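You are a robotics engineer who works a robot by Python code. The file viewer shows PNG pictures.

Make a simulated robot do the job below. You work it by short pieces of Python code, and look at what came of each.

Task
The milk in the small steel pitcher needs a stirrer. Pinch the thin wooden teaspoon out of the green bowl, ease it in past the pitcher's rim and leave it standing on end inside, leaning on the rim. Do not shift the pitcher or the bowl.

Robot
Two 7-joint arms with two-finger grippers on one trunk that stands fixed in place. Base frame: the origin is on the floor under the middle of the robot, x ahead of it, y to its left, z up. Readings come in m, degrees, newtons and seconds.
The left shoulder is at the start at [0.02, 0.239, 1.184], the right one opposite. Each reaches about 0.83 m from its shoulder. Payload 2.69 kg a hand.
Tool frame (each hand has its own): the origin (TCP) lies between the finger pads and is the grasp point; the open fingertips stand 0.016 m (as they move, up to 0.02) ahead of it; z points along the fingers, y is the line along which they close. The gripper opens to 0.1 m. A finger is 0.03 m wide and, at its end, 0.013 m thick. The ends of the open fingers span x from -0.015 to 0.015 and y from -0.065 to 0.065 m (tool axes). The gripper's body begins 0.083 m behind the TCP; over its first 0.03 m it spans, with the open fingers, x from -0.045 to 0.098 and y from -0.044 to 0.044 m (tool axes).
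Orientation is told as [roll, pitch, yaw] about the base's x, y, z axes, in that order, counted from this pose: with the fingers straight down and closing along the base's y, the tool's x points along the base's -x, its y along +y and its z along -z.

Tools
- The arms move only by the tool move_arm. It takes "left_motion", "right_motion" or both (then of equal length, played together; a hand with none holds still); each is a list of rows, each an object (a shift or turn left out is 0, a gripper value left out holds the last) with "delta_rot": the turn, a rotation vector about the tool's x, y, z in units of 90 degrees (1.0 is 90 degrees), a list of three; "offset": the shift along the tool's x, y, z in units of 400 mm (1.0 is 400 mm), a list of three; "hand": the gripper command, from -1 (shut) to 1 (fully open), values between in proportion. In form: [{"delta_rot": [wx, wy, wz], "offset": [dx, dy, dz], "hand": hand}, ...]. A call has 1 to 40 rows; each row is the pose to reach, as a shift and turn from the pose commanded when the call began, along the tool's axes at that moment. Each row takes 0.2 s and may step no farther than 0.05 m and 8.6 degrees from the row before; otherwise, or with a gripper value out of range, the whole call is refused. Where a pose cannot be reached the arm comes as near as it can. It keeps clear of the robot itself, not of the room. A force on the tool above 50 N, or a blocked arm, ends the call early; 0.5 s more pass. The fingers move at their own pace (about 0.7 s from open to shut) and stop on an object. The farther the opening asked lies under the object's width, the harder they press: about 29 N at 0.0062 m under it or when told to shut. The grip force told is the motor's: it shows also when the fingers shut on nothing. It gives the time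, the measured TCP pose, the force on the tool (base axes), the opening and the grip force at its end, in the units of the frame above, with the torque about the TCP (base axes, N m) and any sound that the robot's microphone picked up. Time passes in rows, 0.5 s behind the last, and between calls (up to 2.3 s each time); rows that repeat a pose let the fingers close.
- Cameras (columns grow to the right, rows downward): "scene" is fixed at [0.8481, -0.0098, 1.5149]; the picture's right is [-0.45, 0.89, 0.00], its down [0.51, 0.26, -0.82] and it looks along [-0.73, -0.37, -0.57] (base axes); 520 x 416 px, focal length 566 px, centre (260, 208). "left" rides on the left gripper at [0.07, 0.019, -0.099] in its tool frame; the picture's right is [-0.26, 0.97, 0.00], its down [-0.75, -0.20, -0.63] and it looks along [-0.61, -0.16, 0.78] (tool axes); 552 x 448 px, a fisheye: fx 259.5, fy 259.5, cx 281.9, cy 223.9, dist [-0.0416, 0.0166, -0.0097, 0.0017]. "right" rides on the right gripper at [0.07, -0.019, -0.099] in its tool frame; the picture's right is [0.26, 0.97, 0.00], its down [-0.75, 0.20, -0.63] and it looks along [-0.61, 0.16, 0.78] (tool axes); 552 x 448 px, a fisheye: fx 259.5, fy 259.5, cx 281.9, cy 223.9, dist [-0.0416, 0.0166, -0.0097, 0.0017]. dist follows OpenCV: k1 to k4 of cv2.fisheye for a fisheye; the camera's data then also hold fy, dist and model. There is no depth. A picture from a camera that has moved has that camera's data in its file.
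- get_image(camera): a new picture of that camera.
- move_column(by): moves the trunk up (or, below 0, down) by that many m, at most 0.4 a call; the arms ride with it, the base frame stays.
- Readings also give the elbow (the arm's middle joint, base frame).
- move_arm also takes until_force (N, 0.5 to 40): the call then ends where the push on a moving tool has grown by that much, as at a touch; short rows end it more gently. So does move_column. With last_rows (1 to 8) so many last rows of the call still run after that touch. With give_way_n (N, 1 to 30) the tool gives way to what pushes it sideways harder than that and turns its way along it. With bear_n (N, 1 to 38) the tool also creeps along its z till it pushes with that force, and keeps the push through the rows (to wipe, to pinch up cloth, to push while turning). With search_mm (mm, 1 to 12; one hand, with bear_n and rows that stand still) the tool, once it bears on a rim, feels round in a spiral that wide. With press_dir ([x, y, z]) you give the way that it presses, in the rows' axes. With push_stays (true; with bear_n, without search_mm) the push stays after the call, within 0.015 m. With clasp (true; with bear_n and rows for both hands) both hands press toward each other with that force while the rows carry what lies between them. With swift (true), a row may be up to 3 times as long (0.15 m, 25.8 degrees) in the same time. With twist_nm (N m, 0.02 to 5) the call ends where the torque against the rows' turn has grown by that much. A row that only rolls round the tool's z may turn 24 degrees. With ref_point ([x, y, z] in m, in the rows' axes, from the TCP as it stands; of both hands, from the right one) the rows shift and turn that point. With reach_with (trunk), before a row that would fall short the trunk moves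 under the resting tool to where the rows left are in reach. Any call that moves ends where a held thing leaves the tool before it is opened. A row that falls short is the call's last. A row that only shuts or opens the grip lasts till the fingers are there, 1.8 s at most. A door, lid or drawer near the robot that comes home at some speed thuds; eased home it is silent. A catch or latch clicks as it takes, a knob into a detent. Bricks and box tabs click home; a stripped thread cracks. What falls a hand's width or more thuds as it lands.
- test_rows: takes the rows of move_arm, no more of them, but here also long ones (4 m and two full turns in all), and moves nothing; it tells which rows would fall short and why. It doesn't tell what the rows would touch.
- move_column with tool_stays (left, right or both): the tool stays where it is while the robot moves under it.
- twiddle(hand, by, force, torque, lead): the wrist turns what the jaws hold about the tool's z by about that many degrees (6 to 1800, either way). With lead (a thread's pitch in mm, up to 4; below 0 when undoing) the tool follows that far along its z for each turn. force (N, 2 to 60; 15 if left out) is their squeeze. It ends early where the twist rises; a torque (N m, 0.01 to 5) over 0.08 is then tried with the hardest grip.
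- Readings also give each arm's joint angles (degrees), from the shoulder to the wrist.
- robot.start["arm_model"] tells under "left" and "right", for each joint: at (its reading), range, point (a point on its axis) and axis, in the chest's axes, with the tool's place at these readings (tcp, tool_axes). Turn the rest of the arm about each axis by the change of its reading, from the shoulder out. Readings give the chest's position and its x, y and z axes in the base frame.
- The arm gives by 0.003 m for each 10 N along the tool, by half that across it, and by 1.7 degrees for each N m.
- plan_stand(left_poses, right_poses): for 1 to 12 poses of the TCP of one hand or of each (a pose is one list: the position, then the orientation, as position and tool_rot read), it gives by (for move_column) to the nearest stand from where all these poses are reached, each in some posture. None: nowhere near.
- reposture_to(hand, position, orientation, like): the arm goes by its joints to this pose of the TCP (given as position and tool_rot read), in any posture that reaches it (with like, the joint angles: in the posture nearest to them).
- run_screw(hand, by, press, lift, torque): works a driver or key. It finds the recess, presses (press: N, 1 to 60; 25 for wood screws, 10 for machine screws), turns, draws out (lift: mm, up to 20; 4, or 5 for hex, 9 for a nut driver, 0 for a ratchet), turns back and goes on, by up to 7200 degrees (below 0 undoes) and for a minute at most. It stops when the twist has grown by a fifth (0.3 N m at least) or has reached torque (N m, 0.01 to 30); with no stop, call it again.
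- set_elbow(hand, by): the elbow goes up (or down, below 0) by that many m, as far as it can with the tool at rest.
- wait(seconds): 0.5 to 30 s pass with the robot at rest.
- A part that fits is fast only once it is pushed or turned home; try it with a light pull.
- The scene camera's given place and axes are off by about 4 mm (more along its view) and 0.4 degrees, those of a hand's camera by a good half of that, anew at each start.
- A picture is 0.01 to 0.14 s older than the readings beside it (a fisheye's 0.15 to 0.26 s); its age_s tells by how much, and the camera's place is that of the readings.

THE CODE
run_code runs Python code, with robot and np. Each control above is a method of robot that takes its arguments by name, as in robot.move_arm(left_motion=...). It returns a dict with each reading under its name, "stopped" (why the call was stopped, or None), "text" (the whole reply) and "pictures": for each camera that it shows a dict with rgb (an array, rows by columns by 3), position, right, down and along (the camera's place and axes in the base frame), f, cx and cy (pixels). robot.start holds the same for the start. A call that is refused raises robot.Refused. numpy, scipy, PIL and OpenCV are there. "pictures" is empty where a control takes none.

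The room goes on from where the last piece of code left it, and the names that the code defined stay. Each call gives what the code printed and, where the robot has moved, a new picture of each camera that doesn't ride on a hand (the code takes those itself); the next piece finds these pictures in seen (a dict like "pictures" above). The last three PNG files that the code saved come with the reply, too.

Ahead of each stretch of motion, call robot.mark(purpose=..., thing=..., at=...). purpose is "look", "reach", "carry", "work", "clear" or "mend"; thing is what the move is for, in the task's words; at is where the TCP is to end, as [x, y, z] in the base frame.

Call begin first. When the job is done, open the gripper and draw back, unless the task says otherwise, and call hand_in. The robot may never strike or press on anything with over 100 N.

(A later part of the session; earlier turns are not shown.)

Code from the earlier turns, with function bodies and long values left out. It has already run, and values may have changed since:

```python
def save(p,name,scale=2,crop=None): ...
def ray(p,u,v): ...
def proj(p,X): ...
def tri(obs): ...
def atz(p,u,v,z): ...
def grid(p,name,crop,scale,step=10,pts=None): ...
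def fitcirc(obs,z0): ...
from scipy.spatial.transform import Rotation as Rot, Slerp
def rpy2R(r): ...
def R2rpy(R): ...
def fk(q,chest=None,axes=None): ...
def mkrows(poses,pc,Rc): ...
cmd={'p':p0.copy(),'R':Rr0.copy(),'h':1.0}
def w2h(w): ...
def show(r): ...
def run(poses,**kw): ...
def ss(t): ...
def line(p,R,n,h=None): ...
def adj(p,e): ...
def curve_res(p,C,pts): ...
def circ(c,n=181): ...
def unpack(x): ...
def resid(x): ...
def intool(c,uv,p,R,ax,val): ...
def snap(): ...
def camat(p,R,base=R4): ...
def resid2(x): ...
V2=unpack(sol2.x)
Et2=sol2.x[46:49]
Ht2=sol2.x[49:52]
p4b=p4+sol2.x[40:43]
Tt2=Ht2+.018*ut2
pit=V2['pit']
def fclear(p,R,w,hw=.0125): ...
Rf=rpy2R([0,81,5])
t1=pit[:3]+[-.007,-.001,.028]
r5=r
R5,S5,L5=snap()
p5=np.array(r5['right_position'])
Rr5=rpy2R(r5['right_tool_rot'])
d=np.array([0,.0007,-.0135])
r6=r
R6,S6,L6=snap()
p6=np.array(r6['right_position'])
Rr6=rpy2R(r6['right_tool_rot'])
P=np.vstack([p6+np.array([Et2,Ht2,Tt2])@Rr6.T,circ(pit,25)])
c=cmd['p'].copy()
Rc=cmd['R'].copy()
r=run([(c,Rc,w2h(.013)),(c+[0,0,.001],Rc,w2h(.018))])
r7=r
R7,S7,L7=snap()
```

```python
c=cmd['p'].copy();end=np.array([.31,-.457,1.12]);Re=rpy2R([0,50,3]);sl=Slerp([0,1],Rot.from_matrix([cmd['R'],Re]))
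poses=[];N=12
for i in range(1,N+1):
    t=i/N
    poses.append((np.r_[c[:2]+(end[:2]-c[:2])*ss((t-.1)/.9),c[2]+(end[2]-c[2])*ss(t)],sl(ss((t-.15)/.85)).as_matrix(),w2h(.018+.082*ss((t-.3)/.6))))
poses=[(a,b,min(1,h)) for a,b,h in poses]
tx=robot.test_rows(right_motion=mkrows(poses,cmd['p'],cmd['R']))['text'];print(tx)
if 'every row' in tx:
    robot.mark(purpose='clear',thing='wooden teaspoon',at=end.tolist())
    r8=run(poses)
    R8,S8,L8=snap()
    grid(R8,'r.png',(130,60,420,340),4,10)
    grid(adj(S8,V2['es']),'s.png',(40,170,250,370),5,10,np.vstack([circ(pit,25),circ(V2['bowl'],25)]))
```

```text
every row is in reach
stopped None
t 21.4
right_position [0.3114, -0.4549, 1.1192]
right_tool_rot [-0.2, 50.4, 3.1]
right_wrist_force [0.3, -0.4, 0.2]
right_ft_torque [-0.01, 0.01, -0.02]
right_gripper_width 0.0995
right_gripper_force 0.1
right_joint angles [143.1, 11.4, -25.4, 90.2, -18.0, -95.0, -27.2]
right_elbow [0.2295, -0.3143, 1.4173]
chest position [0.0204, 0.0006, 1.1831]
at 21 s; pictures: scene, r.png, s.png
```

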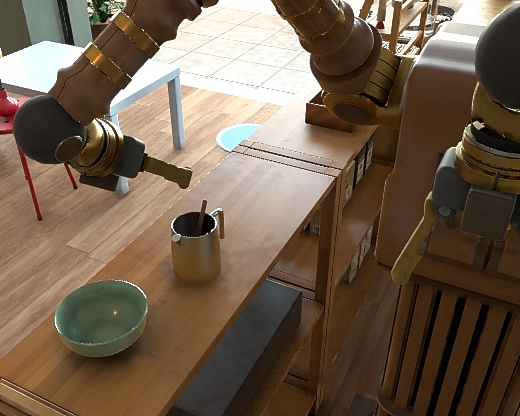

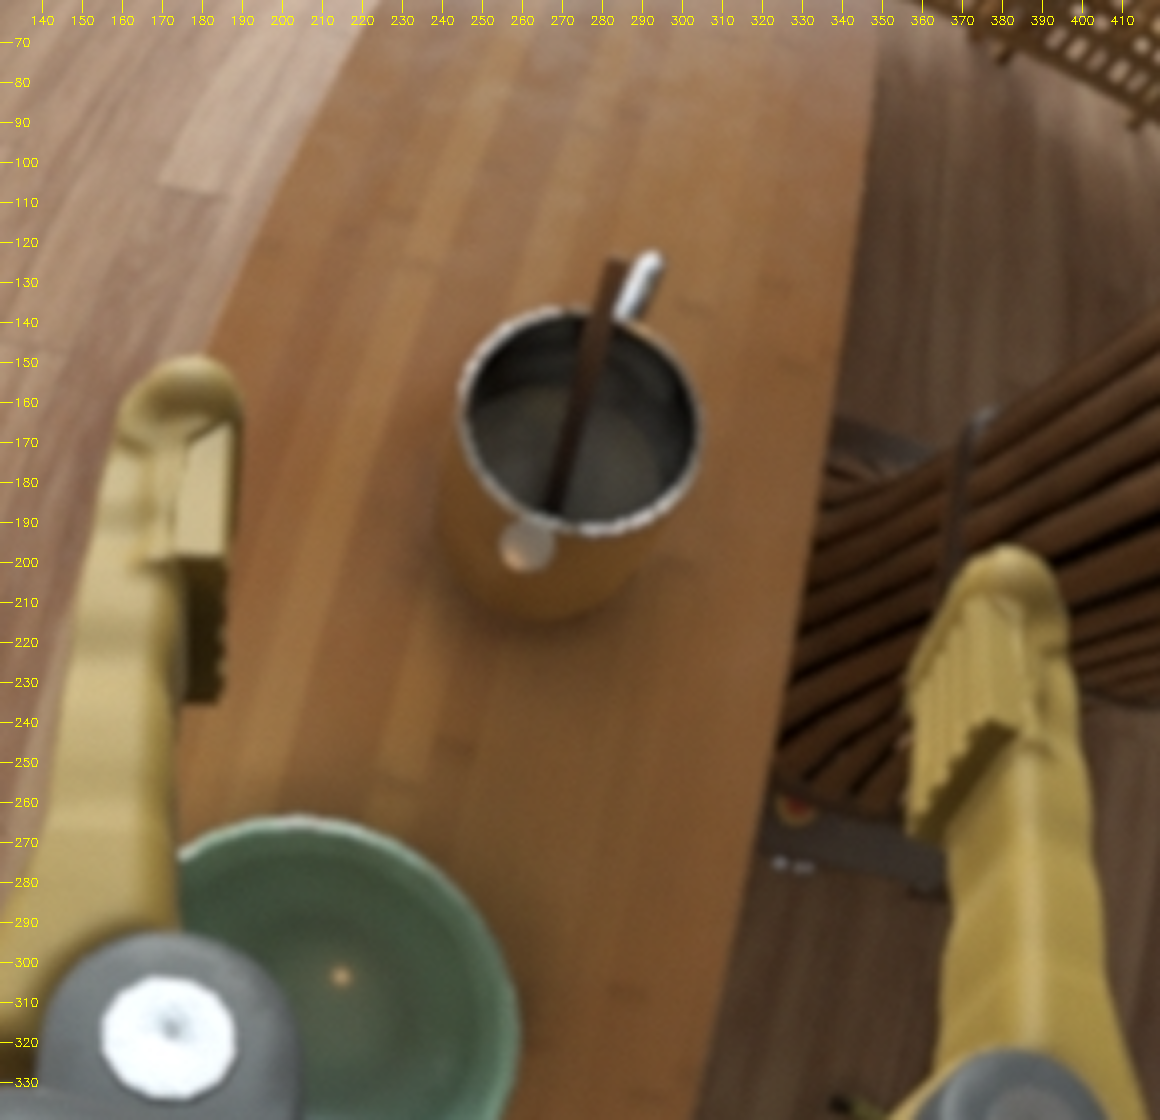

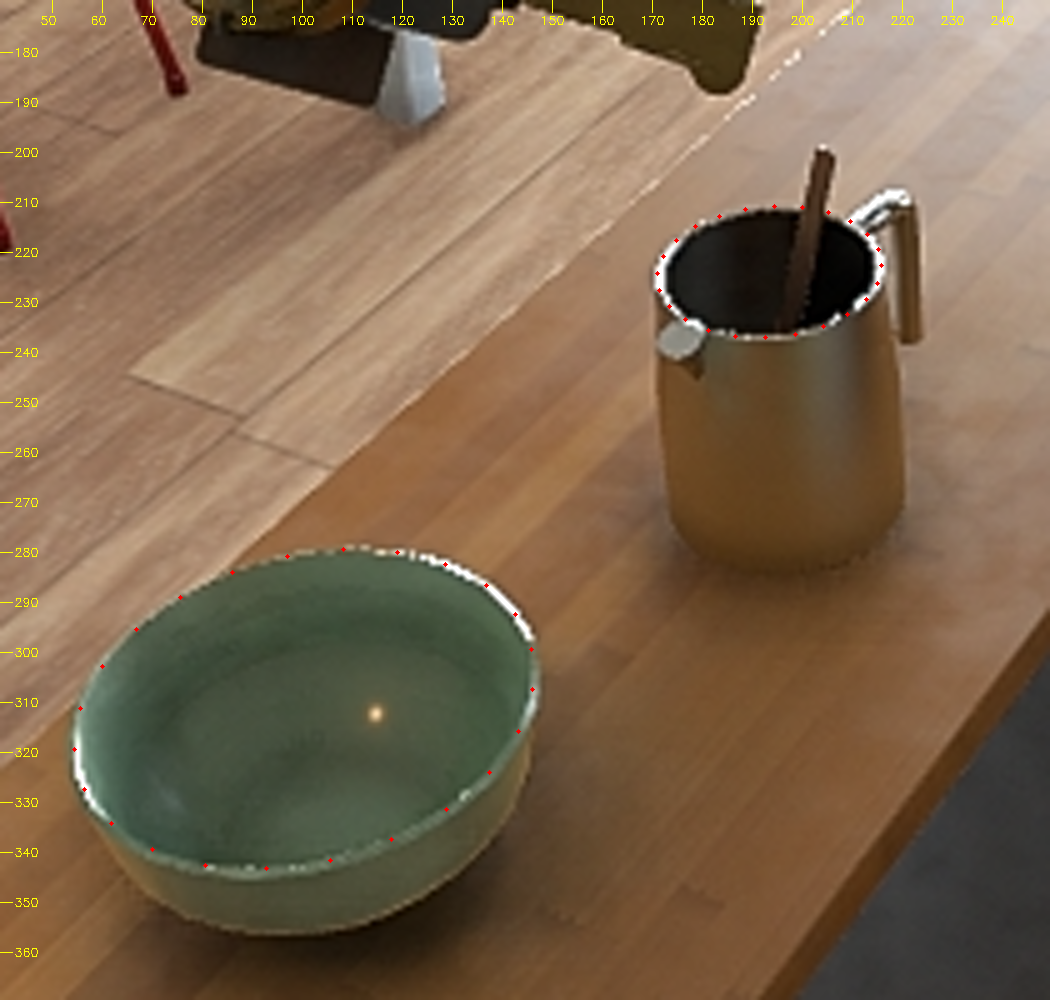

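```python
p8=np.array(r8['right_position']);Rr8=rpy2R(r8['right_tool_rot'])
a=adj(camat(p8,Rr8,R8),V2['er']);s=adj(S8,V2['es'])
top,e=tri([(a,284,125),(s,204.4,200)]);print(top,e,top-pit[:3])
def plane(c,u1,u2):
    n=np.cross(ray(c,*u1)[1],ray(c,*u2)[1]);return n/np.linalg.norm(n)
d=np.cross(plane(a,(284,125),(267.7,187)),plane(s,(204.4,200),(197.6,235)));d/=np.linalg.norm(d);d*=-np.sign(d[2])
print(d,np.degrees(np.arccos(-d[2])),top+.139*d-pit[:3])
```

```text
[ 0.1698 -0.455   0.9807] [4.0794965447295774e-05, 4.079496544715202e-05] [-0.0387 -0.0006  0.0242]
[ 0.5436  0.0547 -0.8375] 33.11931475137918 [ 0.0368  0.007  -0.0922]
at 21 s; pictures: none, as the robot has not moved
```

```python
p7=np.array(r7['right_position']);Rr7=rpy2R(r7['right_tool_rot'])
a7=adj(camat(p7,Rr7,R7),V2['er'])
for obs in ([(a7,288.5,161),(s,204.4,200)],[(a7,288.5,161),(a,284,125),(s,204.4,200)]):
    X,e=tri(obs);print(X-pit[:3],e)
d7=np.cross(plane(a7,(288.5,161),(258.3,298)),plane(s,(204.4,200),(197.6,235)));d7/=np.linalg.norm(d7);print(d7)
P=np.vstack([circ(pit,25),top+np.outer(np.linspace(0,.139,8),d)])
grid(a,'r.png',(230,110,320,220),10,10,P)
grid(s,'s.png',(165,190,230,250),16,10,P)
grid(a7,'r7.png',(200,140,350,330),5,10,P)
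```

```text
[-0.0428 -0.0033  0.0216] [0.0005061159727730264, 0.0005061159727728983]
[-0.0401 -0.0019  0.0232] [0.0017713229594369605, 0.0014563347612372936, 0.0003690870527465313]
[-0.5495 -0.0584  0.8334]
at 21 s; pictures: r.png, s.png, r7.png
```

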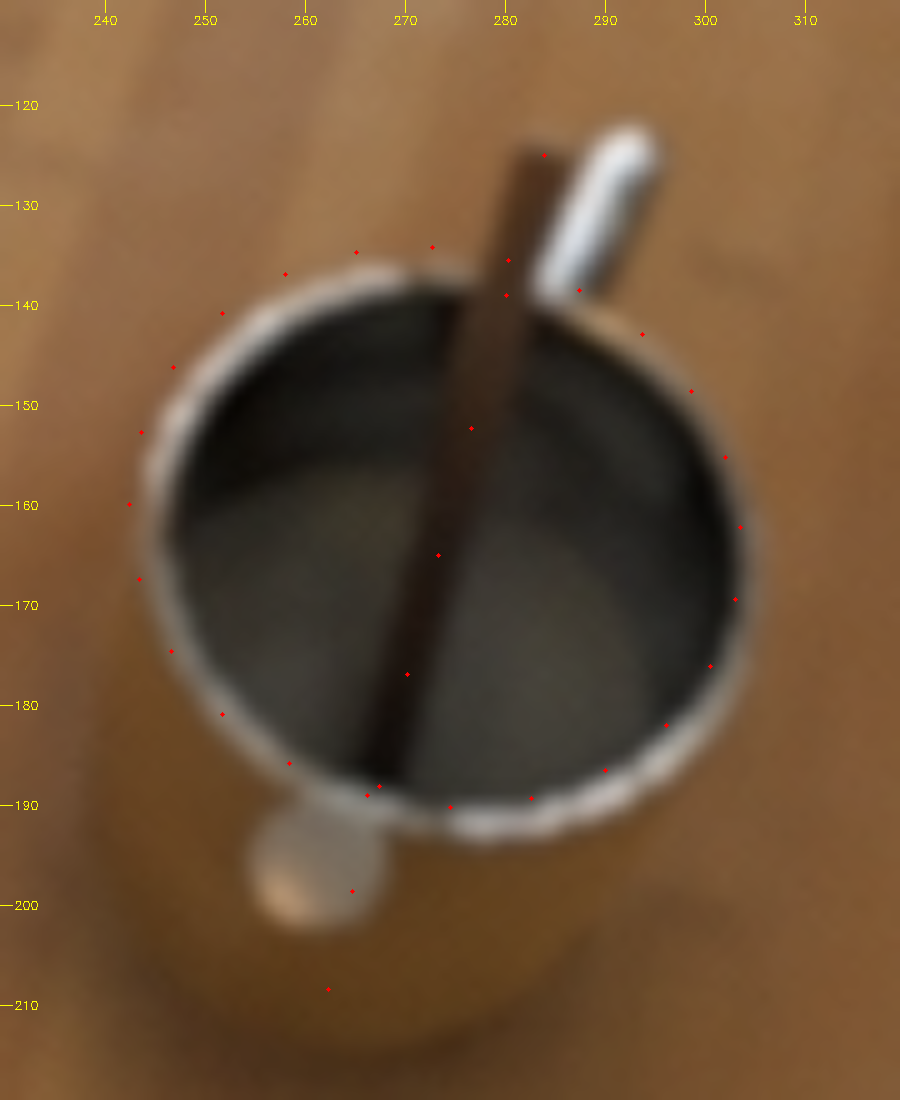

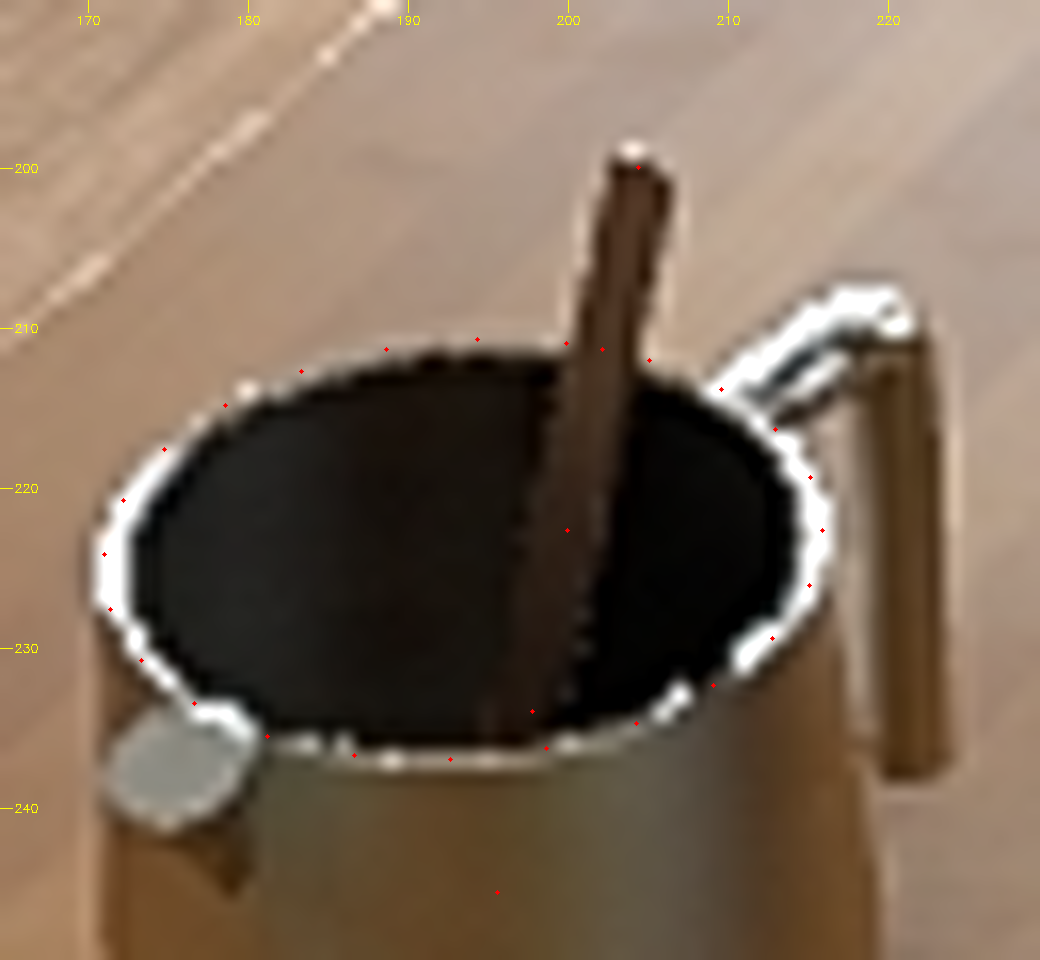

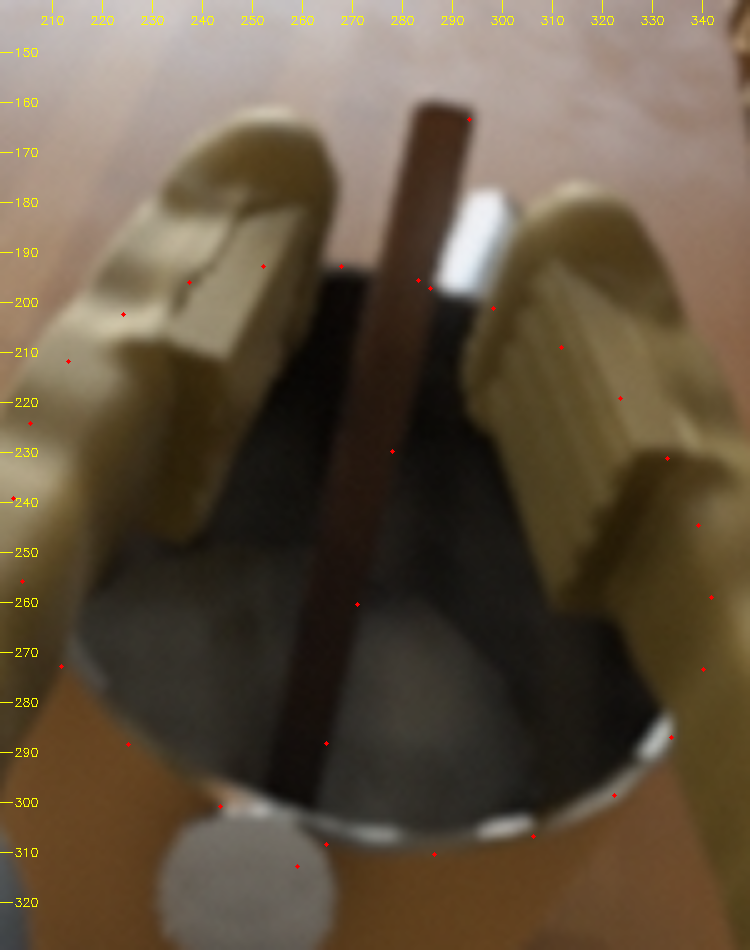

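Request:
hand_in()

```text
Handed in.
```

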